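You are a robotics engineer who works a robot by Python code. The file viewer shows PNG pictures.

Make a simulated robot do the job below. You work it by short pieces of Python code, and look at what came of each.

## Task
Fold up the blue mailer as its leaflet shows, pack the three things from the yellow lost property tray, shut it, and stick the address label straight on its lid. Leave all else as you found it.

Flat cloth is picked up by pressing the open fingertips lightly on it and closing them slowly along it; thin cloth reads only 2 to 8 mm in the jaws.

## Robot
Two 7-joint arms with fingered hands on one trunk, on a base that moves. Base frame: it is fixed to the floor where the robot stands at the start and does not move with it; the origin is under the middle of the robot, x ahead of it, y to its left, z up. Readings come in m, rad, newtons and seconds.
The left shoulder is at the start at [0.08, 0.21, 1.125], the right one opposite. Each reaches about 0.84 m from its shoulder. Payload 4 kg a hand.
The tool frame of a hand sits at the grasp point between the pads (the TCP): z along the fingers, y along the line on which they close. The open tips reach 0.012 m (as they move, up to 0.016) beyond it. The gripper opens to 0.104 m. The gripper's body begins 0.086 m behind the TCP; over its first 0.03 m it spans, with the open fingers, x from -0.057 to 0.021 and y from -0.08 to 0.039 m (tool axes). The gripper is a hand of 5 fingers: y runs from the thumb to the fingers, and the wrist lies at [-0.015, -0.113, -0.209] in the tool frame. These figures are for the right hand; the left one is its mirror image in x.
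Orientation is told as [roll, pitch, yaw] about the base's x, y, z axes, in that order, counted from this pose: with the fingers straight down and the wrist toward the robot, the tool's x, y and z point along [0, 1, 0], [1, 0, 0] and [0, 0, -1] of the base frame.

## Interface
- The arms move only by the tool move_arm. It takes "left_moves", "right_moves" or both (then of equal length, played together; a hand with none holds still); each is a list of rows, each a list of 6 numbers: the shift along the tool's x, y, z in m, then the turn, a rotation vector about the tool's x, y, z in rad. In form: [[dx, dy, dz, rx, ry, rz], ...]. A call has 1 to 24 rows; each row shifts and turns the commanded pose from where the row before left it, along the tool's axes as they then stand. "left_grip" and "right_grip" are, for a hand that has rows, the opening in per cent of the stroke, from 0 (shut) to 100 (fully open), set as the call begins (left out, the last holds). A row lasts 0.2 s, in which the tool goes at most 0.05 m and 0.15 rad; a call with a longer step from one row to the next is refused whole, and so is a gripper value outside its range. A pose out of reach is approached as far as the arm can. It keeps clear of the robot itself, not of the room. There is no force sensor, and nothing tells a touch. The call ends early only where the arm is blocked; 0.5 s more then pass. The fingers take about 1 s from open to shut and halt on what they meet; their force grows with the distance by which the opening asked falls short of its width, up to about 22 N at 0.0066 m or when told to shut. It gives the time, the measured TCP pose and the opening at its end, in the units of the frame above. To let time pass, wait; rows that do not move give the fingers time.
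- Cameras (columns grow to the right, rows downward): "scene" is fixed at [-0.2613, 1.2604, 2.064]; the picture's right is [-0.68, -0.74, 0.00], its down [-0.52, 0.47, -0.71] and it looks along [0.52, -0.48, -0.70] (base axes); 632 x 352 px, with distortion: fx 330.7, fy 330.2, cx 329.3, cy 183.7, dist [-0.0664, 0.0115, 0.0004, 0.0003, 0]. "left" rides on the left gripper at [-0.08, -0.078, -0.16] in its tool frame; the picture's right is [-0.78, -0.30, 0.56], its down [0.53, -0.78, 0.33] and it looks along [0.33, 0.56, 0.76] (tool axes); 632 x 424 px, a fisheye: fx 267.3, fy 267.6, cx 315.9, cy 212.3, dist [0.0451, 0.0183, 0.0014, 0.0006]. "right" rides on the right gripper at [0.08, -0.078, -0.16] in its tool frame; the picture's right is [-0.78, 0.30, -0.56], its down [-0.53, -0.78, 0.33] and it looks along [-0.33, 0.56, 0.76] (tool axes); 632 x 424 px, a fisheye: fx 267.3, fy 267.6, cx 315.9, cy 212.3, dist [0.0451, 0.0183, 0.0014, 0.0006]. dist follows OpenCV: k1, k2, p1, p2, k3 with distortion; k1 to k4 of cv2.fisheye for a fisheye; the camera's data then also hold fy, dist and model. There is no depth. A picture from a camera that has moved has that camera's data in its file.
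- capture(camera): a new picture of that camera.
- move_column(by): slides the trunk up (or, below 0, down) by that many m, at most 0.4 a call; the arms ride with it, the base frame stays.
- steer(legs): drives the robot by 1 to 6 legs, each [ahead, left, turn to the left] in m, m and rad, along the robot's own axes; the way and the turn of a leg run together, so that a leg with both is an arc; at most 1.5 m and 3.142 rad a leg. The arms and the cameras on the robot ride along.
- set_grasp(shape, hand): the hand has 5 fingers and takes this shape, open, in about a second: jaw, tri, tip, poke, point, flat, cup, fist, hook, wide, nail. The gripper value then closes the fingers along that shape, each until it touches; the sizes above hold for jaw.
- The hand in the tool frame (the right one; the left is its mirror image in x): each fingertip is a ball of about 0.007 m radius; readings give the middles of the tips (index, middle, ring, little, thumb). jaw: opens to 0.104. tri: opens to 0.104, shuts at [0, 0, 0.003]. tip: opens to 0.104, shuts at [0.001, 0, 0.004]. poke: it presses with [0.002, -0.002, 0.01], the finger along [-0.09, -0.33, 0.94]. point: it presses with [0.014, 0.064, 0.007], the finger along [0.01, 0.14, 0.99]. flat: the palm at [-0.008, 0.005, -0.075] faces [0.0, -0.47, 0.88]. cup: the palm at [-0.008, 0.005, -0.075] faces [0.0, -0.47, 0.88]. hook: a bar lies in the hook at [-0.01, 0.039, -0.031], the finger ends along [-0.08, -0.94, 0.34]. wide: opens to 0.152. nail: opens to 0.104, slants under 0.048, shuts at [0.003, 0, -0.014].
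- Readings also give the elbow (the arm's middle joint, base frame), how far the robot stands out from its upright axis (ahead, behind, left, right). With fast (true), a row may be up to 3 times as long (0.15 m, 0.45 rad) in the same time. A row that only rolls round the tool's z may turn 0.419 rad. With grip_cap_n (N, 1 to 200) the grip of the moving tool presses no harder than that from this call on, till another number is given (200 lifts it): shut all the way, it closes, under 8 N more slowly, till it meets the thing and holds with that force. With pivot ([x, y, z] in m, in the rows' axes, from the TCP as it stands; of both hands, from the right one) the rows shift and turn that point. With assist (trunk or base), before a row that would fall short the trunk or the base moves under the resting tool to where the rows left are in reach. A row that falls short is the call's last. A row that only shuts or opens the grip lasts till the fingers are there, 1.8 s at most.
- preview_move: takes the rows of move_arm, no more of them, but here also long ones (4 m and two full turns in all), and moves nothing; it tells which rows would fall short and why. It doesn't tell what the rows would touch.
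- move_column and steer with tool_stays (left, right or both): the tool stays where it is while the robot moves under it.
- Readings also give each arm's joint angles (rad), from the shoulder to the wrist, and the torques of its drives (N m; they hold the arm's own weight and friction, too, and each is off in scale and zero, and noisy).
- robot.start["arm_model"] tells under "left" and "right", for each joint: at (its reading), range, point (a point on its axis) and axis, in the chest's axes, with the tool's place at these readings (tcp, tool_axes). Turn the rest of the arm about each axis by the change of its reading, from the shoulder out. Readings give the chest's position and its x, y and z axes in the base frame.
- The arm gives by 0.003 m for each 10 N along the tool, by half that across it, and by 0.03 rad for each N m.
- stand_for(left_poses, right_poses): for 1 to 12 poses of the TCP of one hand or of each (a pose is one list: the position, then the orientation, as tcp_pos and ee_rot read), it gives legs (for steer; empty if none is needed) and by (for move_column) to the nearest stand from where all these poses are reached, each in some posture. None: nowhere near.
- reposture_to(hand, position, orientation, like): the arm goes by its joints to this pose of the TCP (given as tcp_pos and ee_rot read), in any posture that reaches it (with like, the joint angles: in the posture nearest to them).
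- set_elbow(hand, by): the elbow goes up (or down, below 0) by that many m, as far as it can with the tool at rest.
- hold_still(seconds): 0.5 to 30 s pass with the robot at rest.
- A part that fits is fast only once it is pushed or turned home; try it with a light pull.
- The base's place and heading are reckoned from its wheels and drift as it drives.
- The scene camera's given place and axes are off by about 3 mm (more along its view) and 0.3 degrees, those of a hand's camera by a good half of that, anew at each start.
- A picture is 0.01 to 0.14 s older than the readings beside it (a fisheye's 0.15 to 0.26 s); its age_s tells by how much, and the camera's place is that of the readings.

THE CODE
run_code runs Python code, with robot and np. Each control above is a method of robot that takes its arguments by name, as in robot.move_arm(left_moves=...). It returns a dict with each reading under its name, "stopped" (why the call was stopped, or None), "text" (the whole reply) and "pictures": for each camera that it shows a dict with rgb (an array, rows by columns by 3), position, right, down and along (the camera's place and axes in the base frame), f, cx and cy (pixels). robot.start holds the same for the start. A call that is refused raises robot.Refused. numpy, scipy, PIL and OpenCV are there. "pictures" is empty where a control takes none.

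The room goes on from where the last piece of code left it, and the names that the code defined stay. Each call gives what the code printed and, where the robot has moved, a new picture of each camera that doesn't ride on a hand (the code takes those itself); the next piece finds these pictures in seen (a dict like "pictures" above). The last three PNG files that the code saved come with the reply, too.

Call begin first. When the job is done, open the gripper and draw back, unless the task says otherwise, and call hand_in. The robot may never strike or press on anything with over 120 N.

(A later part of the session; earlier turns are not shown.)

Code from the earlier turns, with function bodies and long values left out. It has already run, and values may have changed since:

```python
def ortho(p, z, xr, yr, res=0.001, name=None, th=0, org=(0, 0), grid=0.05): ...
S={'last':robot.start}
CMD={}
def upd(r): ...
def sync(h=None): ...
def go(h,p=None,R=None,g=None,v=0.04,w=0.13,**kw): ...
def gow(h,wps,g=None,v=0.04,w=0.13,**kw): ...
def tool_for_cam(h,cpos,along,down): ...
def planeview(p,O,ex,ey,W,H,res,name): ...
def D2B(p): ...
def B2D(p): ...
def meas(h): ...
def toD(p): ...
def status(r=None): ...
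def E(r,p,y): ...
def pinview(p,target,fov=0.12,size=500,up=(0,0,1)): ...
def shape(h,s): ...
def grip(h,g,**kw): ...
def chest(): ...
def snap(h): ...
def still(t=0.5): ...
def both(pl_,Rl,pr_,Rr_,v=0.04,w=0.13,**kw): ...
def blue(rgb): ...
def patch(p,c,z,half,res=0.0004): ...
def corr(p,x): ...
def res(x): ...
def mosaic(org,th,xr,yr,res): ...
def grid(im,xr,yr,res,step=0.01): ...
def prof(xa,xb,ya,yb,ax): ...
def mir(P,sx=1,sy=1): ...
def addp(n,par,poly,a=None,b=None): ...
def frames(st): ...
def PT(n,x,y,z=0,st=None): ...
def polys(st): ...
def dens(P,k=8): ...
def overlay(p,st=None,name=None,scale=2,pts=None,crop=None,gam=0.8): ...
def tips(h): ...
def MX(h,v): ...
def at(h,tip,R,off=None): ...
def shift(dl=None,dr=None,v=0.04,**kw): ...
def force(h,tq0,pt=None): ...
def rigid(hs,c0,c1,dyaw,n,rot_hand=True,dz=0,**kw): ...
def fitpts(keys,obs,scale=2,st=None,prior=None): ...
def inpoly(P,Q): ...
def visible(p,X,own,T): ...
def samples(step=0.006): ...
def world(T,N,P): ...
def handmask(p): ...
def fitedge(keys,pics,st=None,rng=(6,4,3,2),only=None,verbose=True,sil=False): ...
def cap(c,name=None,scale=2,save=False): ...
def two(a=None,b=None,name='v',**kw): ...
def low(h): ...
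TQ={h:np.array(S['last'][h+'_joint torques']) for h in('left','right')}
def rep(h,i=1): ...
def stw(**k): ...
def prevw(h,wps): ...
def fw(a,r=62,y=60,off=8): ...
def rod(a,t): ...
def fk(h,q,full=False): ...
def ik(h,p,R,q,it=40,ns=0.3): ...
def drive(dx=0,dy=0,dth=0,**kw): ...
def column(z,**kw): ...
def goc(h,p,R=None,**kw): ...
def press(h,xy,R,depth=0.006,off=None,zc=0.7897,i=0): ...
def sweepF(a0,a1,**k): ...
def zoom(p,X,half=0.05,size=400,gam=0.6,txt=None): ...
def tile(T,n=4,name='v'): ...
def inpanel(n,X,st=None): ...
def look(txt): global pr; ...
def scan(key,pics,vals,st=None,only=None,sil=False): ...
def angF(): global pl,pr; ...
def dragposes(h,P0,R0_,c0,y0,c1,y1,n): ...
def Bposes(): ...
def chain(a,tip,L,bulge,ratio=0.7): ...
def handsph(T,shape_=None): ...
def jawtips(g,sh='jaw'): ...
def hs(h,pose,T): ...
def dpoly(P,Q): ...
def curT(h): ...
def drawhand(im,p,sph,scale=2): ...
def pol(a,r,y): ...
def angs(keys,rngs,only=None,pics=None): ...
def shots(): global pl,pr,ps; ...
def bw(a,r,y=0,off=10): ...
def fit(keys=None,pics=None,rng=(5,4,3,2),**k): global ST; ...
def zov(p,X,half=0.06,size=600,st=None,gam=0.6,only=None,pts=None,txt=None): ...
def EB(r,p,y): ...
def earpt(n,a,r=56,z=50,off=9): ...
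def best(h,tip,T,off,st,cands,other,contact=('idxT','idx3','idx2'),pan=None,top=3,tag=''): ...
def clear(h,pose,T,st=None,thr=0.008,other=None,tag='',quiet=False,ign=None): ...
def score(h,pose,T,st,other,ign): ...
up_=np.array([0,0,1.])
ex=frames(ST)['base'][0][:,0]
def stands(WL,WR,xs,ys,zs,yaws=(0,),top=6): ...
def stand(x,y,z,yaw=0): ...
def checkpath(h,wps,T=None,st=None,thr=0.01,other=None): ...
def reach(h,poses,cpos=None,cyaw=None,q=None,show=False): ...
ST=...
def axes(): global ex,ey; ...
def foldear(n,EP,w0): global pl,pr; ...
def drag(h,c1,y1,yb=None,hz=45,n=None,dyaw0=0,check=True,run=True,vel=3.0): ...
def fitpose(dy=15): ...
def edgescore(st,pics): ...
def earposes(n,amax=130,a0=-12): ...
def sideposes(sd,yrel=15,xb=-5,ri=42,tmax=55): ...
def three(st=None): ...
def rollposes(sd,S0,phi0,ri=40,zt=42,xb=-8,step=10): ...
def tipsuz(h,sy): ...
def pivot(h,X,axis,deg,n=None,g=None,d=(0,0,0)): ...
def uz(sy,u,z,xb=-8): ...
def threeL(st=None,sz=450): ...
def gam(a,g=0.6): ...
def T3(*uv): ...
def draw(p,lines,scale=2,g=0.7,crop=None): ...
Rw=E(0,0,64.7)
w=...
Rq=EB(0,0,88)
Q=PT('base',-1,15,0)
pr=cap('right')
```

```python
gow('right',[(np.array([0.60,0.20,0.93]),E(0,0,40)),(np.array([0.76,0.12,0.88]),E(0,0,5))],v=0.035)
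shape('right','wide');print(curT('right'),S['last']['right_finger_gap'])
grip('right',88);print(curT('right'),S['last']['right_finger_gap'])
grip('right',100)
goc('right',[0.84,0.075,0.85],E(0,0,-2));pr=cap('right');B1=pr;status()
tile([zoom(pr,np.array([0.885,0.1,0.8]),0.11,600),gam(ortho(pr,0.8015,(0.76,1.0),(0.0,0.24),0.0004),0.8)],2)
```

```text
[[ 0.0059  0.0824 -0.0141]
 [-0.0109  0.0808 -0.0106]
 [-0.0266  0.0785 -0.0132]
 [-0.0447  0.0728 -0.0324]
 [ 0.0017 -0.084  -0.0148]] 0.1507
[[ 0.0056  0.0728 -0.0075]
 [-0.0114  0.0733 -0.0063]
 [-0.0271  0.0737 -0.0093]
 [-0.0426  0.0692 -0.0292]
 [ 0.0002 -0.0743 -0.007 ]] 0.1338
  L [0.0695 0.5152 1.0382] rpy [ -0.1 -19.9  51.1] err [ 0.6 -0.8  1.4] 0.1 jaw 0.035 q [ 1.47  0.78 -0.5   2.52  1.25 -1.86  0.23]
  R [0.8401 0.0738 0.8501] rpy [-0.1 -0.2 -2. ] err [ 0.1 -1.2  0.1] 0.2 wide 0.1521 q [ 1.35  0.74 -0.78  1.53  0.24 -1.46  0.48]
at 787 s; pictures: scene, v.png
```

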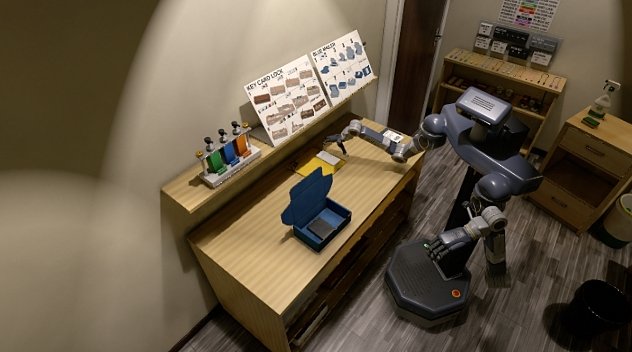

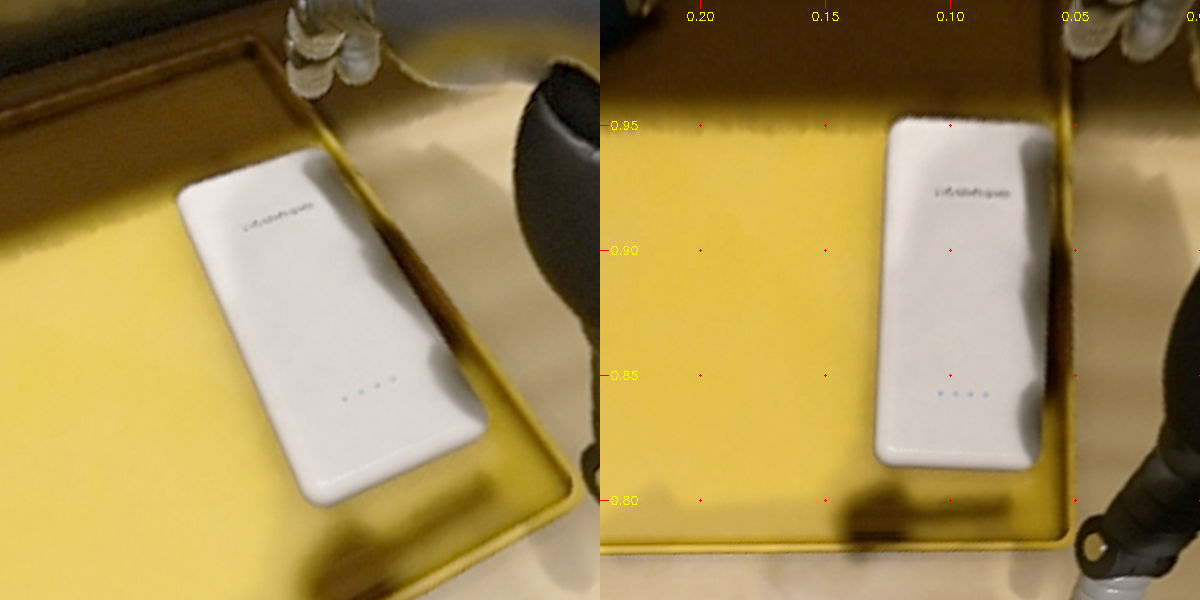

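```python
Rb=E(0,0,-1.7);G=np.array([0.8873,0.099,0.7852])
prevw('right',[(G+up_*0.025,Rb),(G,Rb),(G+[-0.01,0.06,0.003],Rb)])
goc('right',G+up_*0.022,Rb);TQ['right']=np.array(S['last']['right_joint torques']);go('right',G,Rb,v=0.008);rep('right');print(tips('right'))
p1=cap('right')
grip('right',80);rep('right');print(S['last']['right_finger_gap'],tips('right'))
go('right',G+[0,0,0.005],v=0.004);rep('right');print(S['last']['right_finger_gap']);p2=cap('right')
tile([zoom(p1,G,0.1,600),zoom(p2,G,0.1,600)],2)
```

```text
right every row is in reach
r cmd [0.8873 0.099  0.7852] err [-0.3 -0.2  2.6] tipz [802.6 801.  805.2 825.1 802.3] F [ 0.6 -0.2 -0. ]
[[0.9689 0.1024 0.8026]
 [0.9691 0.0855 0.801 ]
 [0.9702 0.0696 0.8052]
 [0.9616 0.0511 0.8251]
 [0.8039 0.1007 0.8023]]
r cmd [0.8873 0.099  0.7852] err [-1.5 -0.3  3.5] tipz [796.5 795.  797.9 814.9 799. ] F [-1.7 -0.1  1.9]
0.1386 [[0.9603 0.1024 0.7965]
 [0.9609 0.085  0.795 ]
 [0.9584 0.0694 0.7979]
 [0.9519 0.0524 0.8149]
 [0.8078 0.1024 0.799 ]]
r cmd [0.8873 0.099  0.7902] err [ 1.2 -0.6  3.1] tipz [800.4 797.5 801.2 818.9 801.1] F [-0.   0.  -1.4]
0.1351
at 792 s; pictures: scene, v.png
```

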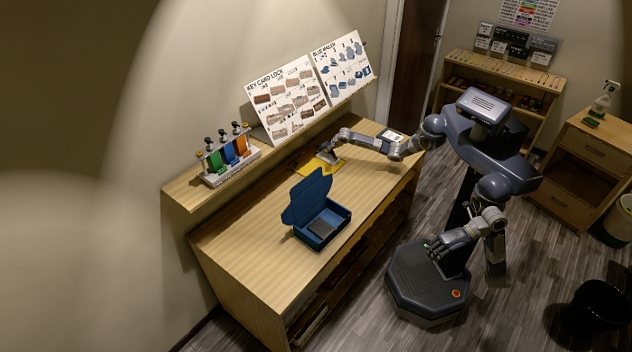

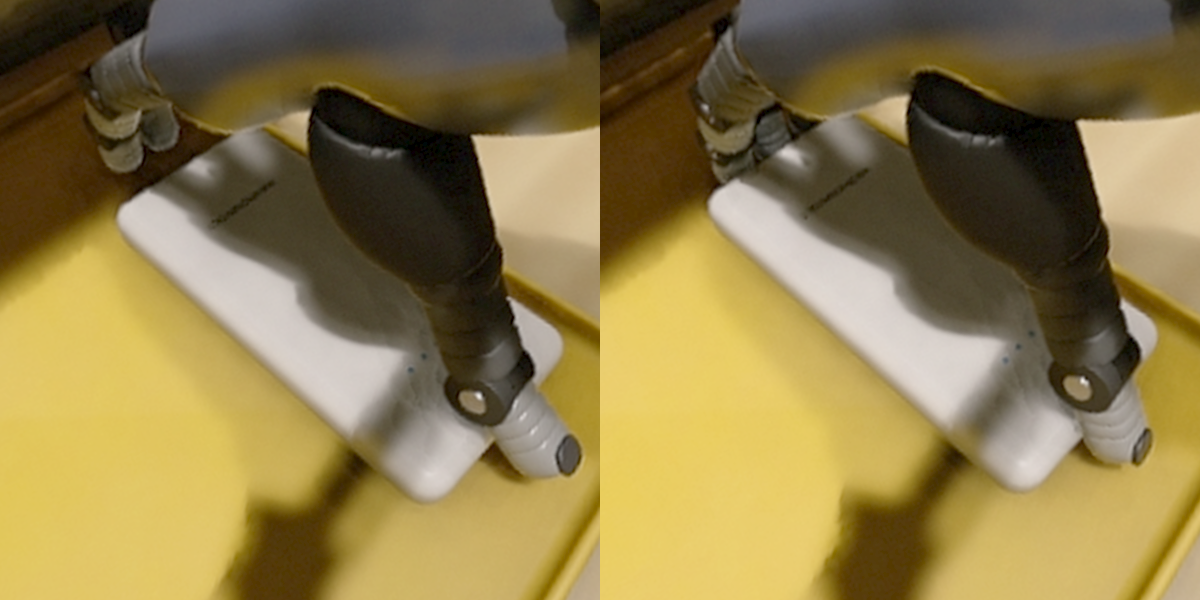

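```python
G2=np.array([0.882,0.165,0.789]);R2=E(0,0,-26)
prevw('right',[(G2,R2)])
go('right',G+[-0.002,0.025,0.004],Rb,v=0.012);go('right',G2,R2,v=0.012,w=0.06);print(S['last']['right_finger_gap'])
go('right',G2-up_*0.004,v=0.004);rep('right');grip('right',100)
go('right',G2+up_*0.025,v=0.015);go('right',[0.82,0.15,0.85],E(0,0,0));shape('right','jaw')
goc('right',[0.83,0.15,0.84],E(0,0,64),g=88);pr=cap('right');status();print(curT('right'))
tile([zoom(pr,np.array([0.885,0.16,0.8]),0.11,600),gam(ortho(pr,0.8015,(0.76,1.0),(0.04,0.28),0.0004),0.8)],2)
```

```text
right every row is in reach
0.1311
r cmd [0.882 0.165 0.785] err [-0.7 -0.  10.6] tipz [801.3 798.8 801.7 820.1 802.3] F [0.7 0.2 4.4]
  L [0.0696 0.5156 1.0382] rpy [ -0.1 -19.9  51.1] err [ 0.7 -0.4  1.4] 0.1 jaw 0.035 q [ 1.47  0.79 -0.5   2.52  1.25 -1.86  0.24]
  R [0.8319 0.1495 0.8399] rpy [ 0.2  0.3 63.9] err [ 1.9 -0.5 -0.1] 0.3 jaw 0.094 q [ 1.31  0.9  -0.77  1.2   1.03 -1.38 -0.7 ]
[[ 0.0057  0.0506  0.0047]
 [-0.0114  0.0527  0.0042]
 [-0.0277  0.0526  0.0007]
 [-0.0427  0.051  -0.0161]
 [ 0.0005 -0.0537  0.002 ]]
at 802 s; pictures: scene, v.png
```

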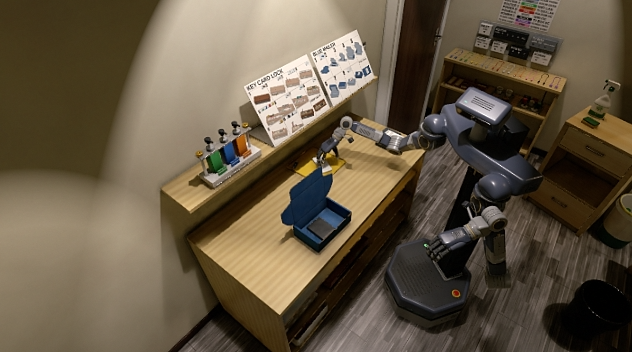

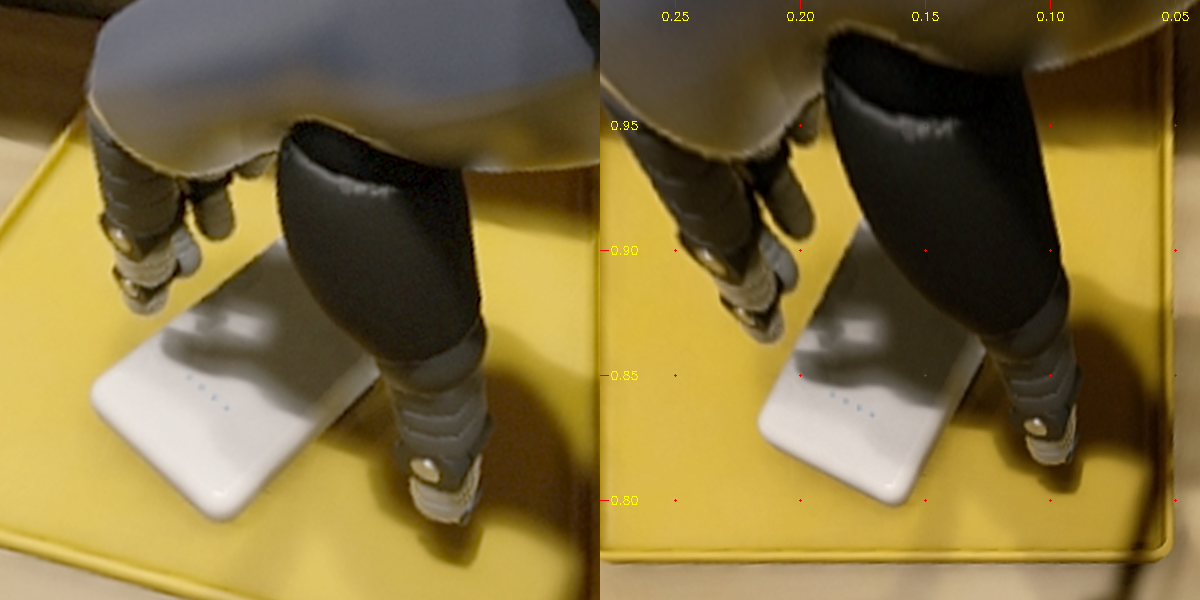

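```python
Rb=E(0,0,63.4);G=np.array([0.8756-0.0018,0.160+0.0009,0.7975])
goc('right',G+up_*0.018,Rb);TQ['right']=np.array(S['last']['right_joint torques']);go('right',G,Rb,v=0.008);rep('right');print(tips('right'))
p1=cap('right')
grip('right',48);rep('right');print(S['last']['right_finger_gap'],tips('right'))
go('right',G+[0,0,0.012],v=0.006);rep('right');print(S['last']['right_finger_gap']);p2=cap('right');still(1.5);print(S['last']['right_finger_gap']);p3=cap('right')
tile([zoom(p,G,0.1,420) for p in (p1,p2,p3)],3)
```

```text
r cmd [0.8738 0.1609 0.7975] err [-1.1  0.8 -0.6] tipz [792.3 792.8 796.3 813.1 794.8] F [ 1.1  0.5 -1. ]
[[0.8904 0.2095 0.7923]
 [0.9066 0.2037 0.7928]
 [0.9211 0.1963 0.7963]
 [0.9338 0.1881 0.8131]
 [0.8481 0.114  0.7948]]
r cmd [0.8738 0.1609 0.7975] err [-1.   0.5 -0.1] tipz [793.7 793.8 797.7 809.  795. ] F [ 0.4  0.  -0.7]
0.0628 [[0.8854 0.2    0.7937]
 [0.9005 0.1922 0.7938]
 [0.9156 0.1833 0.7977]
 [0.9272 0.176  0.809 ]
 [0.8546 0.128  0.795 ]]
r cmd [0.8738 0.1609 0.8095] err [-0.3  1.1  0.8] tipz [806.4 806.3 810.1 822.4 807.9] F [ 0.8  0.6 -2. ]
0.0601
0.0603
at 808 s; pictures: scene, v.png
```

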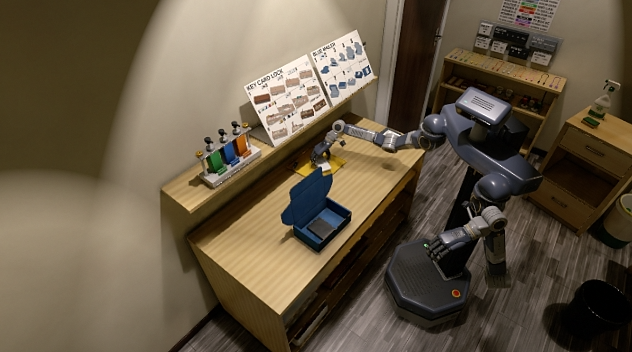

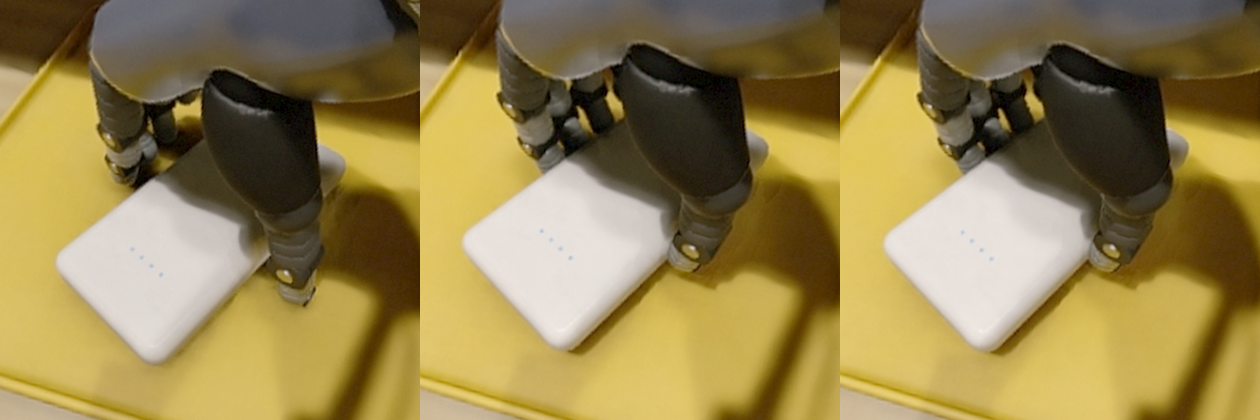

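```python
Rq=EB(0,0,4)
Q=PT('base',-3,12,0);Q[2]=0.8115
w=[(np.array([0.80,0.16,0.822]),Rb),(np.array([0.70,0.16,0.835]),E(0,0,45)),(np.array([0.60,0.22,0.85]),E(0,0,15)),(np.array([0.57,0.28,0.892]),Rq),(np.array([0.565,0.52,0.892]),Rq),(Q+up_*0.078,Rq)]
checkpath('right',w+[(Q,Rq)],thr=0.03);prevw('right',w+[(Q,Rq)])
```

```text
right path {'desk': ('midT', 19, 38), 'wR': ('mid1', 27, 23), 'SR': ('idxT', 23, 25), 'TR': ('idxT', 23, 25), 'eBR': ('idxT', 29, 25), 'eFR': ('thT', 29, 25), 'IR': ('idxT', 23, 25), 'lid': ('mid1', 13, 38), 'F': ('th2', 15, 38), 'B': ('mid1', 13, 38), 'base': ('midT', 16, 38)}
right every row is in reach
at 808 s; pictures: scene
```

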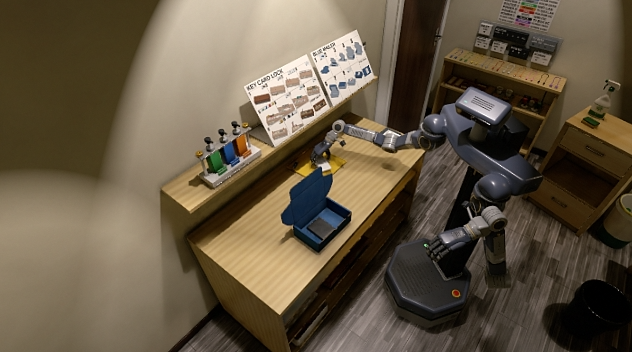

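```python
gow('right',w[:3],v=0.025,w=0.09);print(S['last']['right_finger_gap'])
if S['last']['right_finger_gap']>0.056:
    gow('right',w[3:],v=0.025,w=0.09)
status();pr=cap('right');fit(['x','y','yaw','lid'],[pr]);axes();overlay(pr,name='v');None
```

```text
0.06
  L [0.0685 0.5152 1.0377] rpy [ -0.1 -19.9  51.1] err [-0.3 -0.9  0.9] 0.0 jaw 0.035 q [ 1.48  0.79 -0.49  2.52  1.26 -1.86  0.24]
  R [0.5882 0.531  0.8886] rpy [ 0.2 -0.2  0.6] err [ 1.2  2.8 -0.9] 0.4 jaw 0.0598 q [-0.36  1.02  0.05  0.93 -0.66 -1.69  1.1 ]
edge {'x': 0.5947, 'y': 0.519, 'yaw': -3.2, 'lid': -2.1} n 372 med 0.45
at 816 s; pictures: scene, v.png
```

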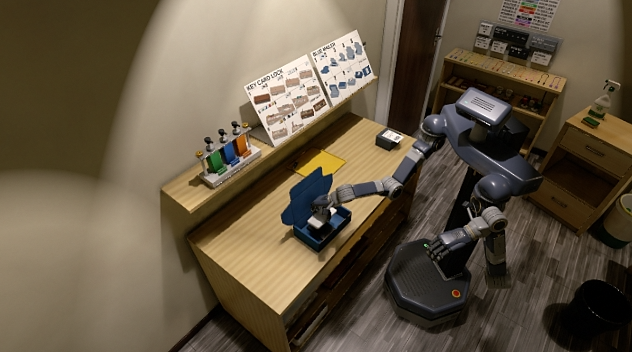

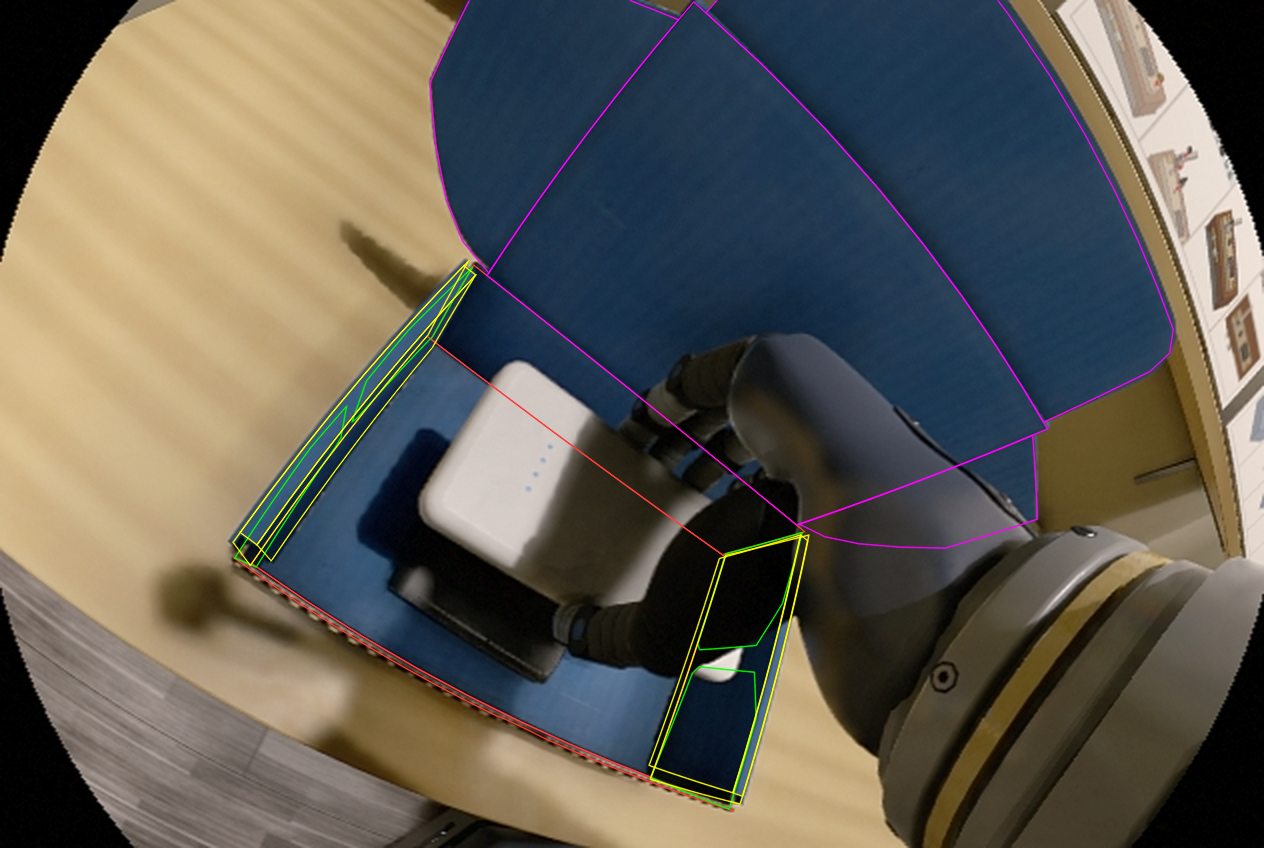

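```python
Q=PT('base',-3,10,0);Q[2]=0.8125;Rq=EB(0,0,3)
go('right',Q+up_*0.06,Rq,v=0.015);go('right',Q+up_*0.010,Rq,v=0.015);TQ['right']=np.array(S['last']['right_joint torques'])
go('right',Q,Rq,v=0.004);rep('right');print(S['last']['right_finger_gap'])
p1=cap('right')
f=force('right',TQ['right']);print(f)
```

```text
r cmd [0.5922 0.5291 0.8125] err [1.2 3.2 2.1] tipz [810.3 810.9 815.7 827.  811.9] F [-0.2 -0.3  2.2]
0.0598
[-0.3131 -0.4658  2.2233]
at 819 s; pictures: scene
```

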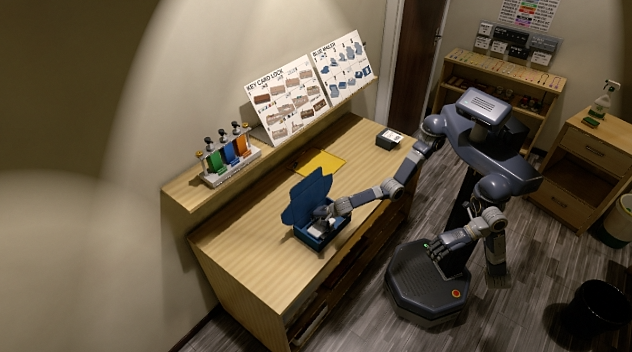

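```python
go('right',Q-up_*0.001,v=0.004)
grip('right',72);go('right',Q+up_*0.085-ex*0.003,v=0.02);sync('right');p1=cap('right')
w=[(np.array([0.55,0.50,0.90]),E(0,0,5)),(np.array([0.56,0.27,0.90]),E(0,0,15)),(np.array([0.70,0.20,0.86]),E(0,-5,20)),(np.array([0.90,0.22,0.825]),E(0,-8,23)),(np.array([0.96,0.235,0.815]),E(0,-8,23))]
checkpath('right',w,thr=0.03);prevw('right',w+[(np.array([0.997,0.259,0.795]),E(0,-8,23))])
overlay(p1,name='v');None
```

```text
right path {'desk': ('thT', 17, 38)}
right every row is in reach
at 822 s; pictures: scene, v.png
```

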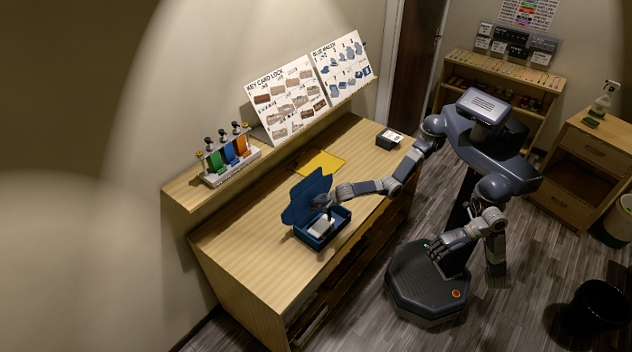

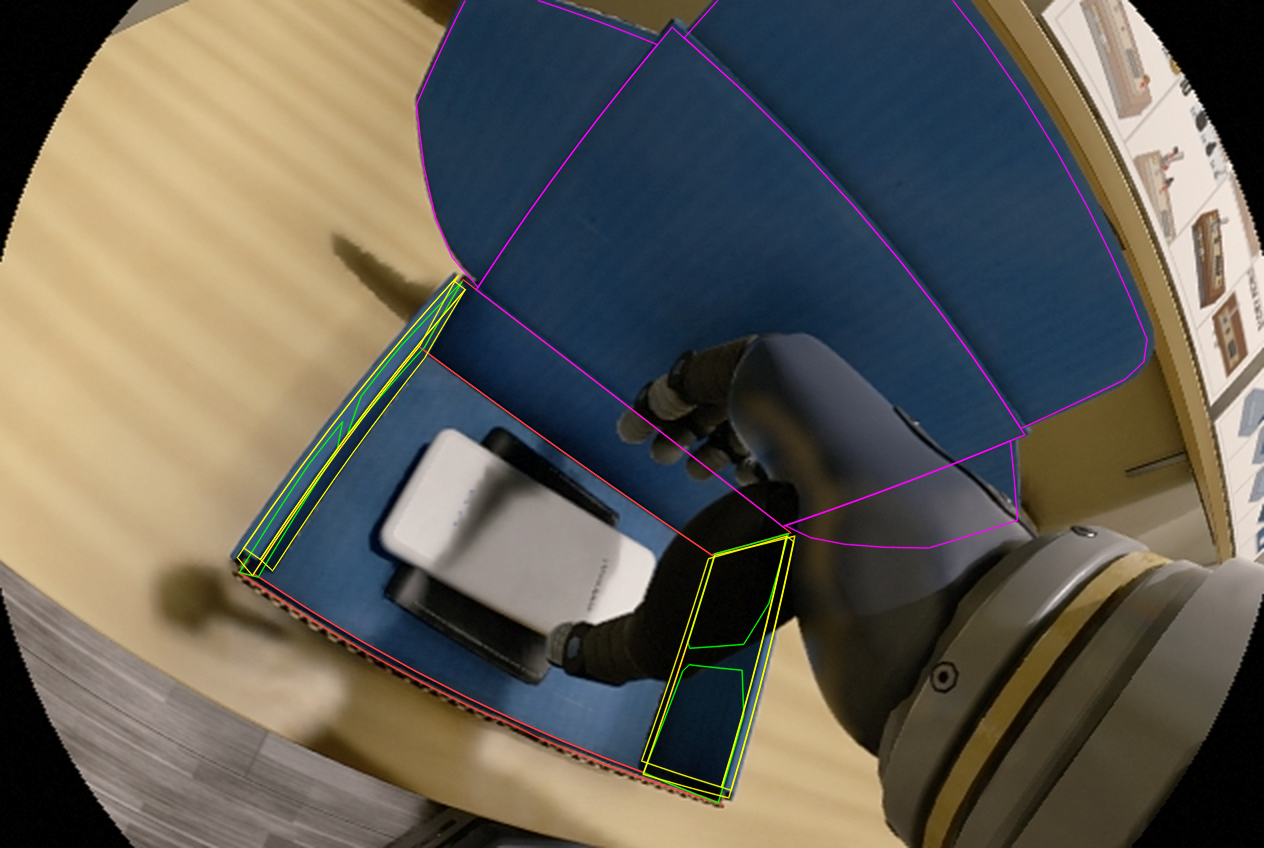

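```python
gow('right',w[:3],g=100)
for s in ('tip','nail'):
    shape('right',s);print(s,S['last']['right_finger_gap']);print(curT('right'))
    for g in (45,27,12,0):
        grip('right',g);print(g,S['last']['right_finger_gap'],curT('right')[[0,1,2,4]].round(4).tolist())
    if s=='tip': p1=cap('right')
    else: p2=cap('right')
    grip('right',100)
tile([zoom(p,CMD['right'][0]+up_*0.02,0.06,600) for p in (p1,p2)],2)
```

```text
tip 0.0983
[[ 0.0006  0.0572  0.0024]
 [-0.0092 -0.0046 -0.0426]
 [-0.0253 -0.007  -0.0505]
 [-0.0371 -0.0091 -0.0568]
 [ 0.0005 -0.0596  0.0021]]
45 0.0402 [[0.0007, 0.0256, 0.0035], [-0.0084, -0.0044, -0.0483], [-0.0251, -0.0067, -0.0562], [0.0002, -0.0272, 0.0034]]
27 0.028 [[-0.0006, 0.0201, 0.0037], [-0.0087, -0.004, -0.0464], [-0.0244, -0.0069, -0.0547], [-0.0002, -0.0217, 0.0033]]
12 0.0119 [[0.0017, 0.0051, 0.0021], [-0.009, -0.004, -0.0509], [-0.0249, -0.0071, -0.0561], [0.0009, -0.0075, 0.0006]]
0 0.0001 [[0.0021, 0.0041, 0.0043], [-0.0085, -0.0035, -0.0505], [-0.0249, -0.0068, -0.0582], [-0.0005, -0.0041, 0.0031]]
nail 0.0966
[[-0.0004  0.0572  0.0019]
 [-0.009  -0.0039 -0.0475]
 [-0.0255 -0.0066 -0.0554]
 [-0.0366 -0.0079 -0.0619]
 [-0.0002 -0.0586  0.0017]]
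45 0.0476 [[0.0004, 0.03, -0.0144], [-0.009, -0.0039, -0.0475], [-0.0255, -0.0066, -0.0554], [0.0011, -0.0309, -0.0136]]
27 0.0281 [[0.002, 0.0205, -0.0135], [-0.009, -0.0039, -0.0475], [-0.0262, -0.0071, -0.0554], [0.0018, -0.0211, -0.0147]]
12 0.0126 [[0.0031, 0.0131, -0.0134], [-0.009, -0.0039, -0.0475], [-0.0262, -0.0071, -0.0554], [0.0033, -0.0141, -0.0152]]
0 0.0 [[0.0042, 0.0027, -0.0137], [-0.0092, -0.0037, -0.0487], [-0.0256, -0.0064, -0.0565], [0.0022, -0.0069, -0.0158]]
at 845 s; pictures: scene, v.png
```

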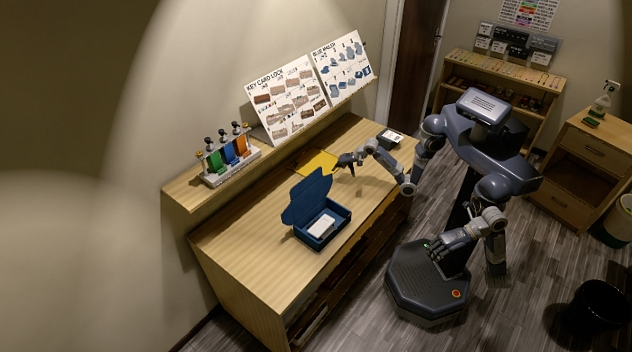

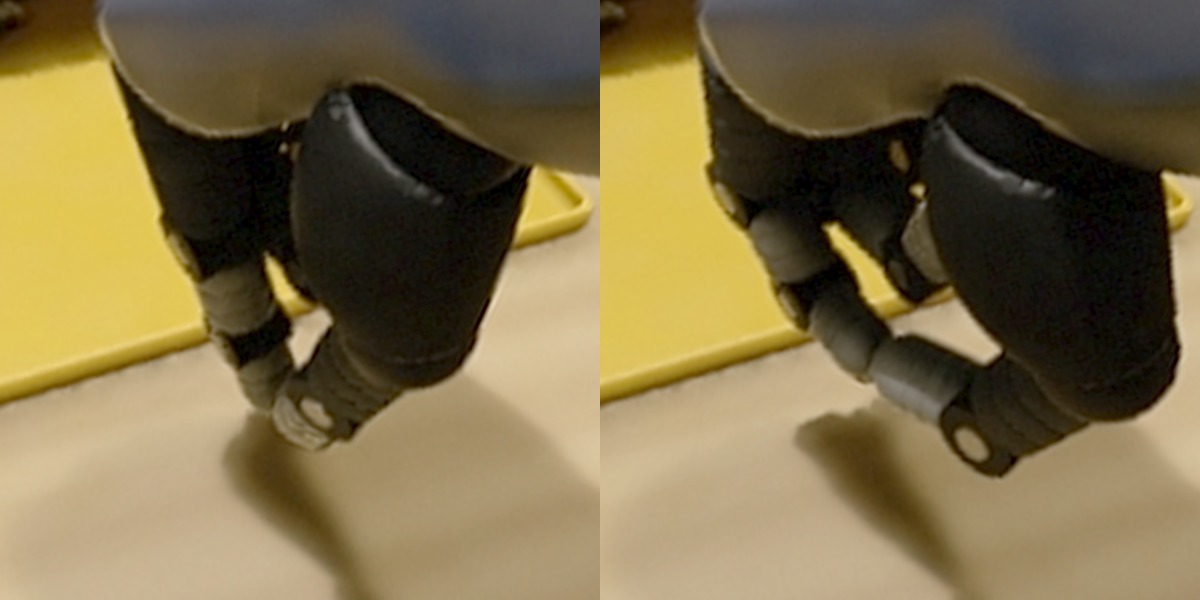

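```python
grip('right',27)
w=[(np.array([0.88,0.20,0.815]),E(0,0,20)),(np.array([0.955,0.21,0.805]),E(0,0,23))]
checkpath('right',w,thr=0.04);prevw('right',w+[(np.array([0.997,0.259,0.80]),E(0,0,23)),(np.array([0.997,0.259,0.778]),E(0,0,23))])
gow('right',w[:1]);goc('right',*w[1]);U1=cap('right')
goc('right',[0.985,0.245,0.797],E(0,0,23));U2=cap('right');status()
X=np.array([0.997,0.259,0.79])
tile([zoom(p,X,0.05,600,0.45) for p in (U1,U2)]+[gam(ortho(p,0.793,(0.95,1.05),(0.205,0.305),0.1/600,grid=0.01),0.45)[:600,:600] for p in (U1,U2)],2)
```

```text
right path {'desk': ('idxT', 31, 13), 'shelf': ('wrist', 30, 13)}
right right hand would fall short: row 3, 4 (row 3: joint 4 at its end (1 is at the shoulder); short by 0.015 m and 0.0 rad; the last pose is in reach with the trunk moved by -0.1 m; with assist the robot looks for a place from which the rows are in reach)
  L [0.0691 0.5155 1.0378] rpy [ -0.1 -19.9  51.1] err [ 0.2 -0.5  1. ] 0.1 jaw 0.035 q [ 1.48  0.79 -0.49  2.52  1.25 -1.86  0.24]
  R [0.9848 0.2446 0.7977] rpy [ 0.   0.2 23. ] err [-0.2 -0.4  0.7] 0.2 nail 0.028 q [ 0.63  1.27  0.32  0.17 -0.2  -0.79 -0.18]
at 852 s; pictures: scene, v.png
```

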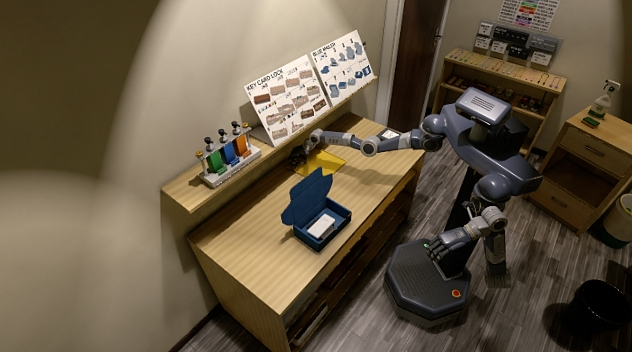

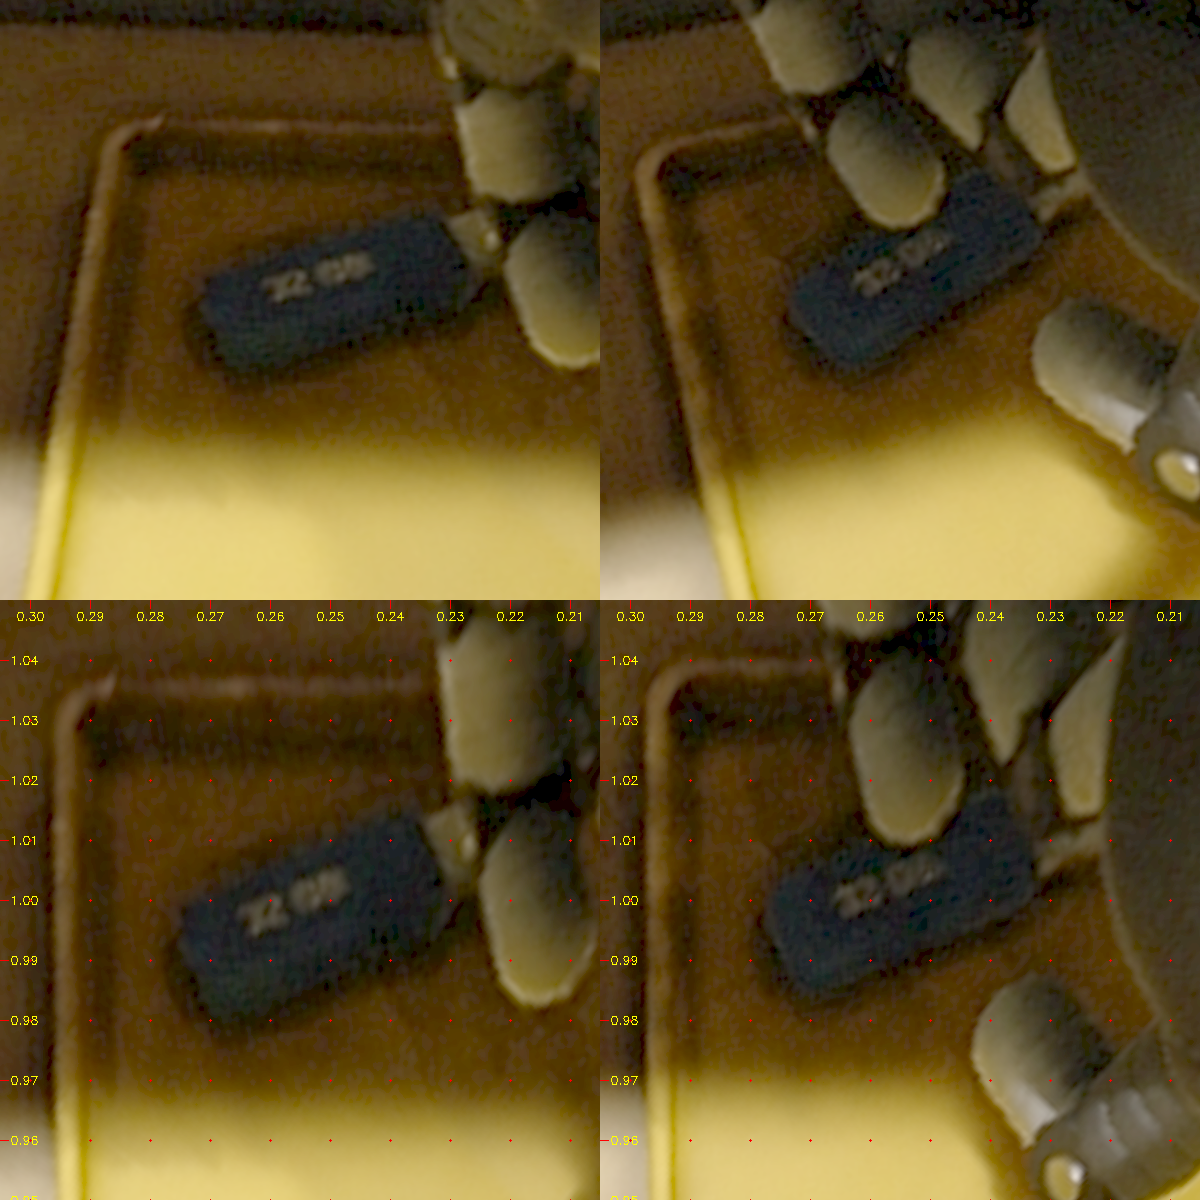

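```python
go('right',[0.965,0.235,0.80])
column(chest()[0][2]-0.09,tool_stays='right');sync();status()
Ru=E(0,0,22);G=np.array([1.0035,0.2505,0.7765])
prevw('right',[(G+up_*0.02,Ru),(G,Ru)])
```

```text
  L [0.0703 0.5156 0.9485] rpy [ -0.1 -19.9  51.1] err [0. 0. 0.] 0.0 jaw 0.035 q [ 1.47  0.78 -0.49  2.52  1.25 -1.86  0.24]
  R [0.9639 0.2357 0.8016] rpy [ 0.   0.1 23. ] err [0. 0. 0.] 0.0 nail 0.028 q [ 0.56  1.2   0.35  0.62 -0.19 -1.16 -0.22]
right right hand would fall short: row 2 (row 2: joint 4 at its end (1 is at the shoulder); short by 0.01 m and 0.0 rad; the last pose is in reach with the trunk moved by -0.05 m; with assist the robot looks for a place from which the rows are in reach)
at 855 s; pictures: scene
```

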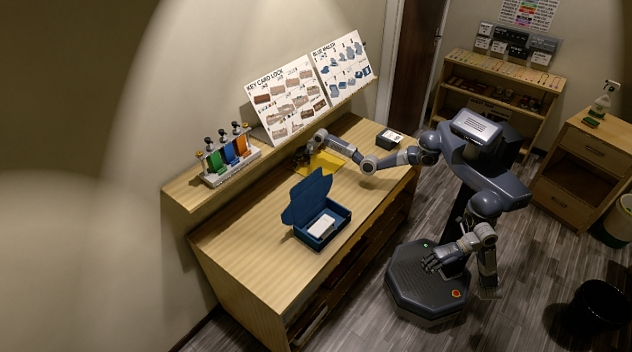

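```python
d=chest()[1].T@np.array([0.012,0.065,0]);drive(float(d[0]),float(d[1]),0,tool_stays='right');print(chest()[0]);status()
prevw('right',[(G+up_*0.02,Ru),(G,Ru)])
goc('right',[0.985,0.245,0.797],Ru);U3=cap('right')
goc('right',G+up_*0.014,Ru);U4=cap('right');status();print(tips('right')[[0,4]])
tile([gam(ortho(p,0.793,(0.95,1.05),(0.205,0.305),0.1/600,grid=0.01),0.45)[:600,:600] for p in (U3,U4)],2)
```

```text
[0.1266 0.1379 1.0518]
  L [0.081  0.5796 0.9469] rpy [ -0.1 -19.9  51. ] err [0. 0. 0.] 0.0 jaw 0.035 q [ 1.48  0.78 -0.49  2.52  1.25 -1.86  0.24]
  R [0.9649 0.2332 0.8018] rpy [ 0.1  0.  22.8] err [0. 0. 0.] 0.0 nail 0.028 q [ 0.62  1.1   0.38  0.84 -0.13 -1.28 -0.36]
right every row is in reach
  L [0.0807 0.5801 0.9476] rpy [ -0.1 -19.9  51. ] err [-0.3  0.6  0.7] 0.0 jaw 0.035 q [ 1.47  0.78 -0.49  2.52  1.25 -1.86  0.24]
  R [1.0022 0.2514 0.7908] rpy [-0.3 -0.4 22. ] err [-1.3  0.9  0.3] 0.5 nail 0.028 q [ 0.66  1.24  0.36  0.51 -0.17 -1.09 -0.3 ]
[[1.0206 0.2612 0.8052]
 [0.9803 0.2448 0.8055]]
at 859 s; pictures: scene, v.png
```

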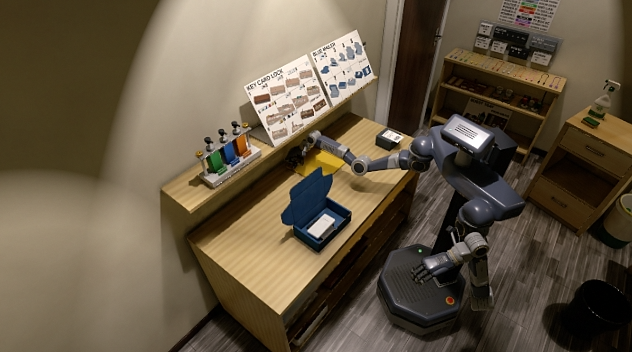

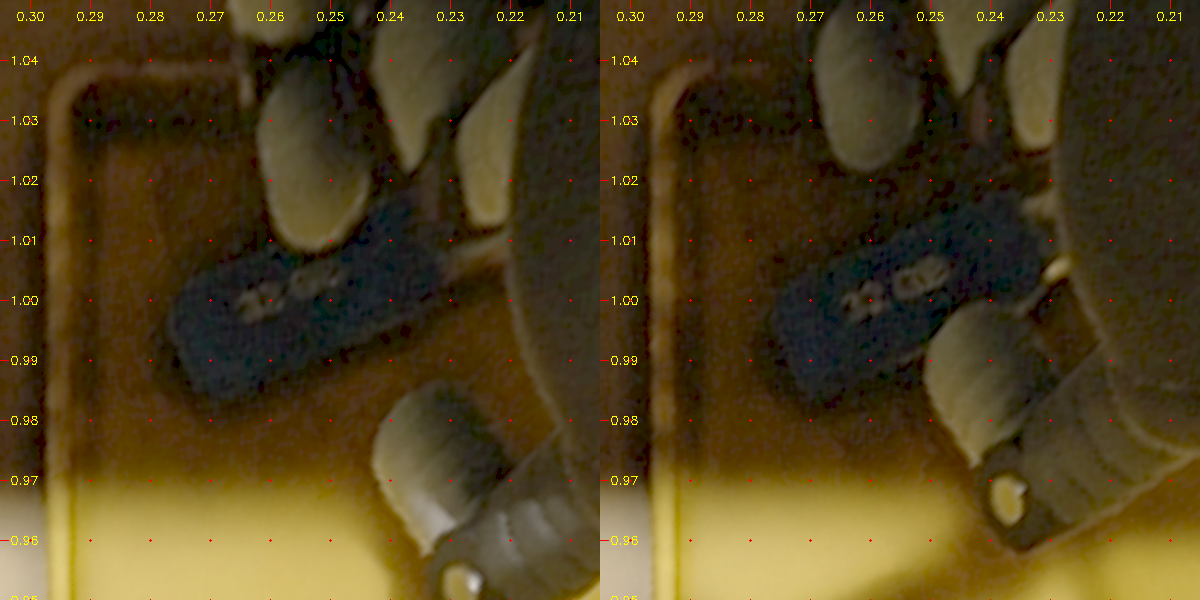

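```python
G=np.array([1.0045,0.2505,0.7765])
go('right',G+up_*0.010,v=0.004);TQ['right']=np.array(S['last']['right_joint torques'])
go('right',G,v=0.004);rep('right');p1=cap('right')
go('right',G-up_*0.0015,v=0.004);rep('right')
grip('right',0,grip_cap_n=6);rep('right');print(S['last']['right_finger_gap']);p2=cap('right')
go('right',G+up_*0.012,v=0.005);rep('right');print(S['last']['right_finger_gap']);p3=cap('right')
tile([zoom(p,X,0.04,420,0.45) for p in (p1,p2,p3)],3)
```

```text
r cmd [1.0045 0.2505 0.7765] err [-1.   0.9  5.2] tipz [796.3 828.6 837.5 842.4 796.2] F [0.6 1.3 4.3]
r cmd [1.0045 0.2505 0.775 ] err [-0.5  1.2  6.4] tipz [796.1 828.3 837.2 842.1 795.9] F [-0.6  1.2  6.3]
r cmd [1.0045 0.2505 0.775 ] err [-0.8  1.1  6.6] tipz [795.6 833.7 840.4 847.5 797. ] F [0.6 0.2 6.5]
0.0151
r cmd [1.0045 0.2505 0.7885] err [-0.3  1.  -0.7] tipz [800.6 846.7 853.3 858.3 803.4] F [ 1.   0.3 -2. ]
0.0128
at 864 s; pictures: scene, v.png
```

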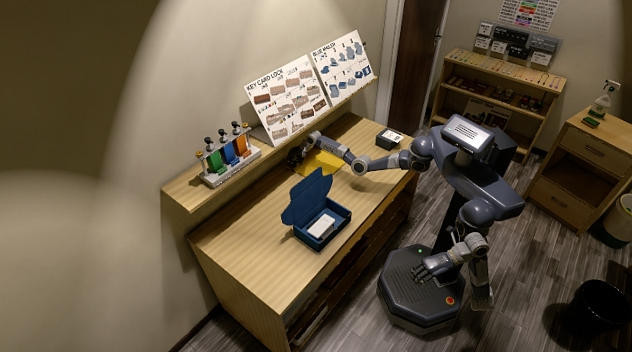

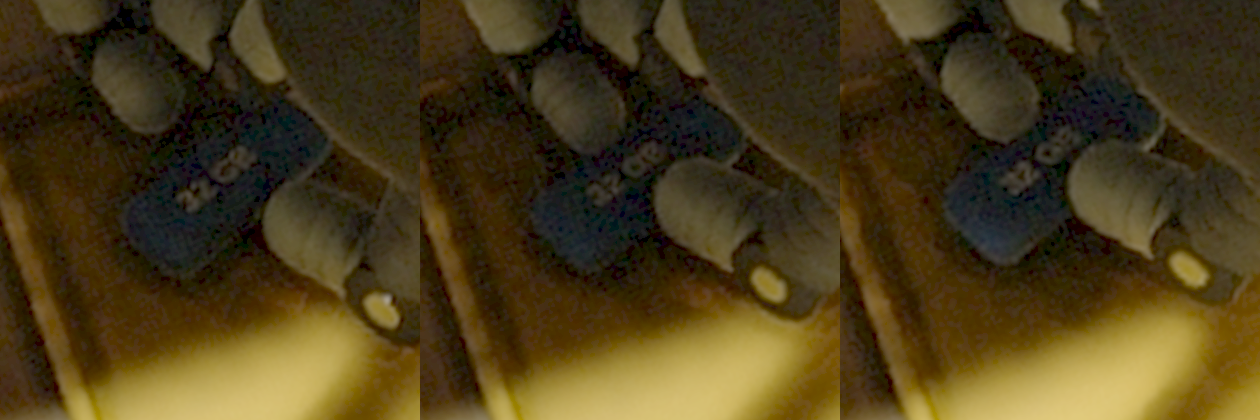

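```python
go('right',[0.995,0.245,0.795],v=0.005);go('right',[0.86,0.19,0.80],v=0.02);status();p1=cap('right')
tile([zoom(p1,CMD['right'][0]+up_*0.008,0.04,600,0.6),zoom(p1,CMD['right'][0]+[0.05,0.02,0],0.15,600,0.6)],2)
```

```text
STOPPED stopped in row 8 (right hand): the arm was blocked; the commanded pose is now the measured one
t: 867.2
left_tcp_pos: [-0.0176, 0.5845, 0.9479]
left_ee_rot: [-0.001, -0.348, 1.059]
left_finger_gap: 0.035
left_shape: jaw
left_fingertips: [[-0.0071, 0.0248, 0.0033], [0.0111, 0.0253, 0.0036], [0.0275, 0.0259, -0.0002], [0.0416, 0.0274, -0.0118], [-0.0001, -0.0258, 0.0031]]
left_joint angles: [1.471, 0.782, -0.497, 2.522, 1.246, -1.861, 0.234]
left_joint torques: [-0.55, 5.56, 0.79, -1.32, -0.2, 1.21, 0.24]
left_elbow: [-0.2281, 0.4142, 0.8252]
right_tcp_pos: [0.8358, 0.3423, 0.7999]
right_ee_rot: [-0.008, -0.014, 0.549]
right_finger_gap: 0.0127
right_shape: nail
right_fingertips: [[0.0022,
  L [0.0794 0.5793 0.9479] rpy [ -0.1 -19.9  51.1] err [-1.6 -0.2  1. ] 0.1 jaw 0.035 q [ 1.47  0.78 -0.5   2.52  1.25 -1.86  0.23]
  R [0.8809 0.1992 0.7999] rpy [-0.5 -0.8 21.9] err [0. 0. 0.] 0.0 nail 0.0127 q [ 0.56  0.83  0.4   1.36 -0.08 -1.51 -0.39]
  t 867.2 stopped stopped in row 8 (right hand): the arm was blocked; the commanded pose is now the measured one
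at 867 s; pictures: scene, v.png
```

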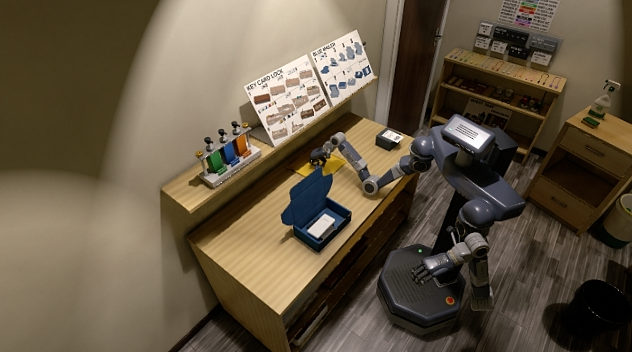

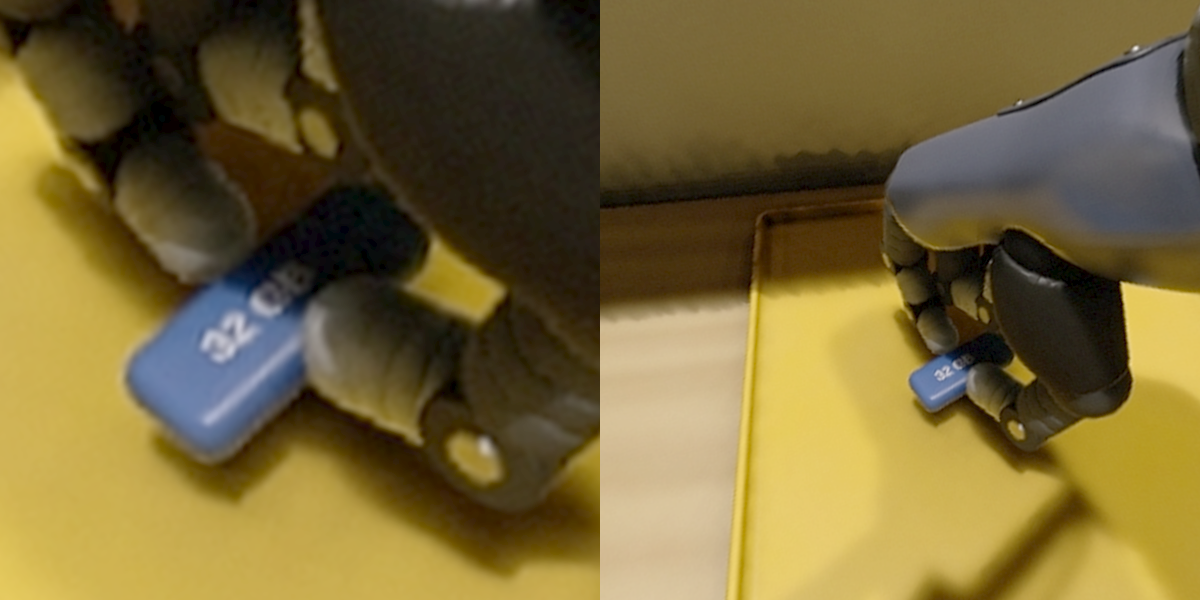

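```python
print(S['last']['right_elbow'],S['last']['right_joint torques'])
column(1.17,tool_stays='right');status();print(S['last']['right_elbow'])
r=upd(robot.set_elbow(hand='right',by=0.05));sync();status();print(S['last']['right_elbow'])
p1=cap('right');tile([zoom(p1,CMD['right'][0]+up_*0.008,0.04,600,0.6)],1)
```

```text
[0.5001, 0.2503, 0.8367] [0.51, 14.23, -1.85, 3.71, 0.15, 0.66, 0.09]
  L [0.0811 0.5803 1.0663] rpy [  0.1 -19.9  51. ] err [0. 0. 0.] 0.0 jaw 0.035 q [ 1.47  0.79 -0.49  2.52  1.25 -1.86  0.24]
  R [0.8833 0.1989 0.7989] rpy [-0.5 -0.7 21.9] err [0. 0. 0.] 0.0 nail 0.0132 q [ 0.55  0.65  0.44  1.22 -0.01 -1.2  -0.42]
[0.4597, 0.2292, 0.9164]
  L [0.081  0.5803 1.0665] rpy [  0.1 -19.9  51. ] err [0. 0. 0.] 0.0 jaw 0.035 q [ 1.47  0.78 -0.49  2.52  1.25 -1.86  0.24]
  R [0.8823 0.1975 0.8013] rpy [-0.5 -0.8 21.9] err [0. 0. 0.] 0.0 nail 0.0132 q [ 0.23  0.85  1.1   1.22 -0.32 -1.15 -0.74]
[0.4556, 0.315, 0.9668]
at 871 s; pictures: scene, v.png
```

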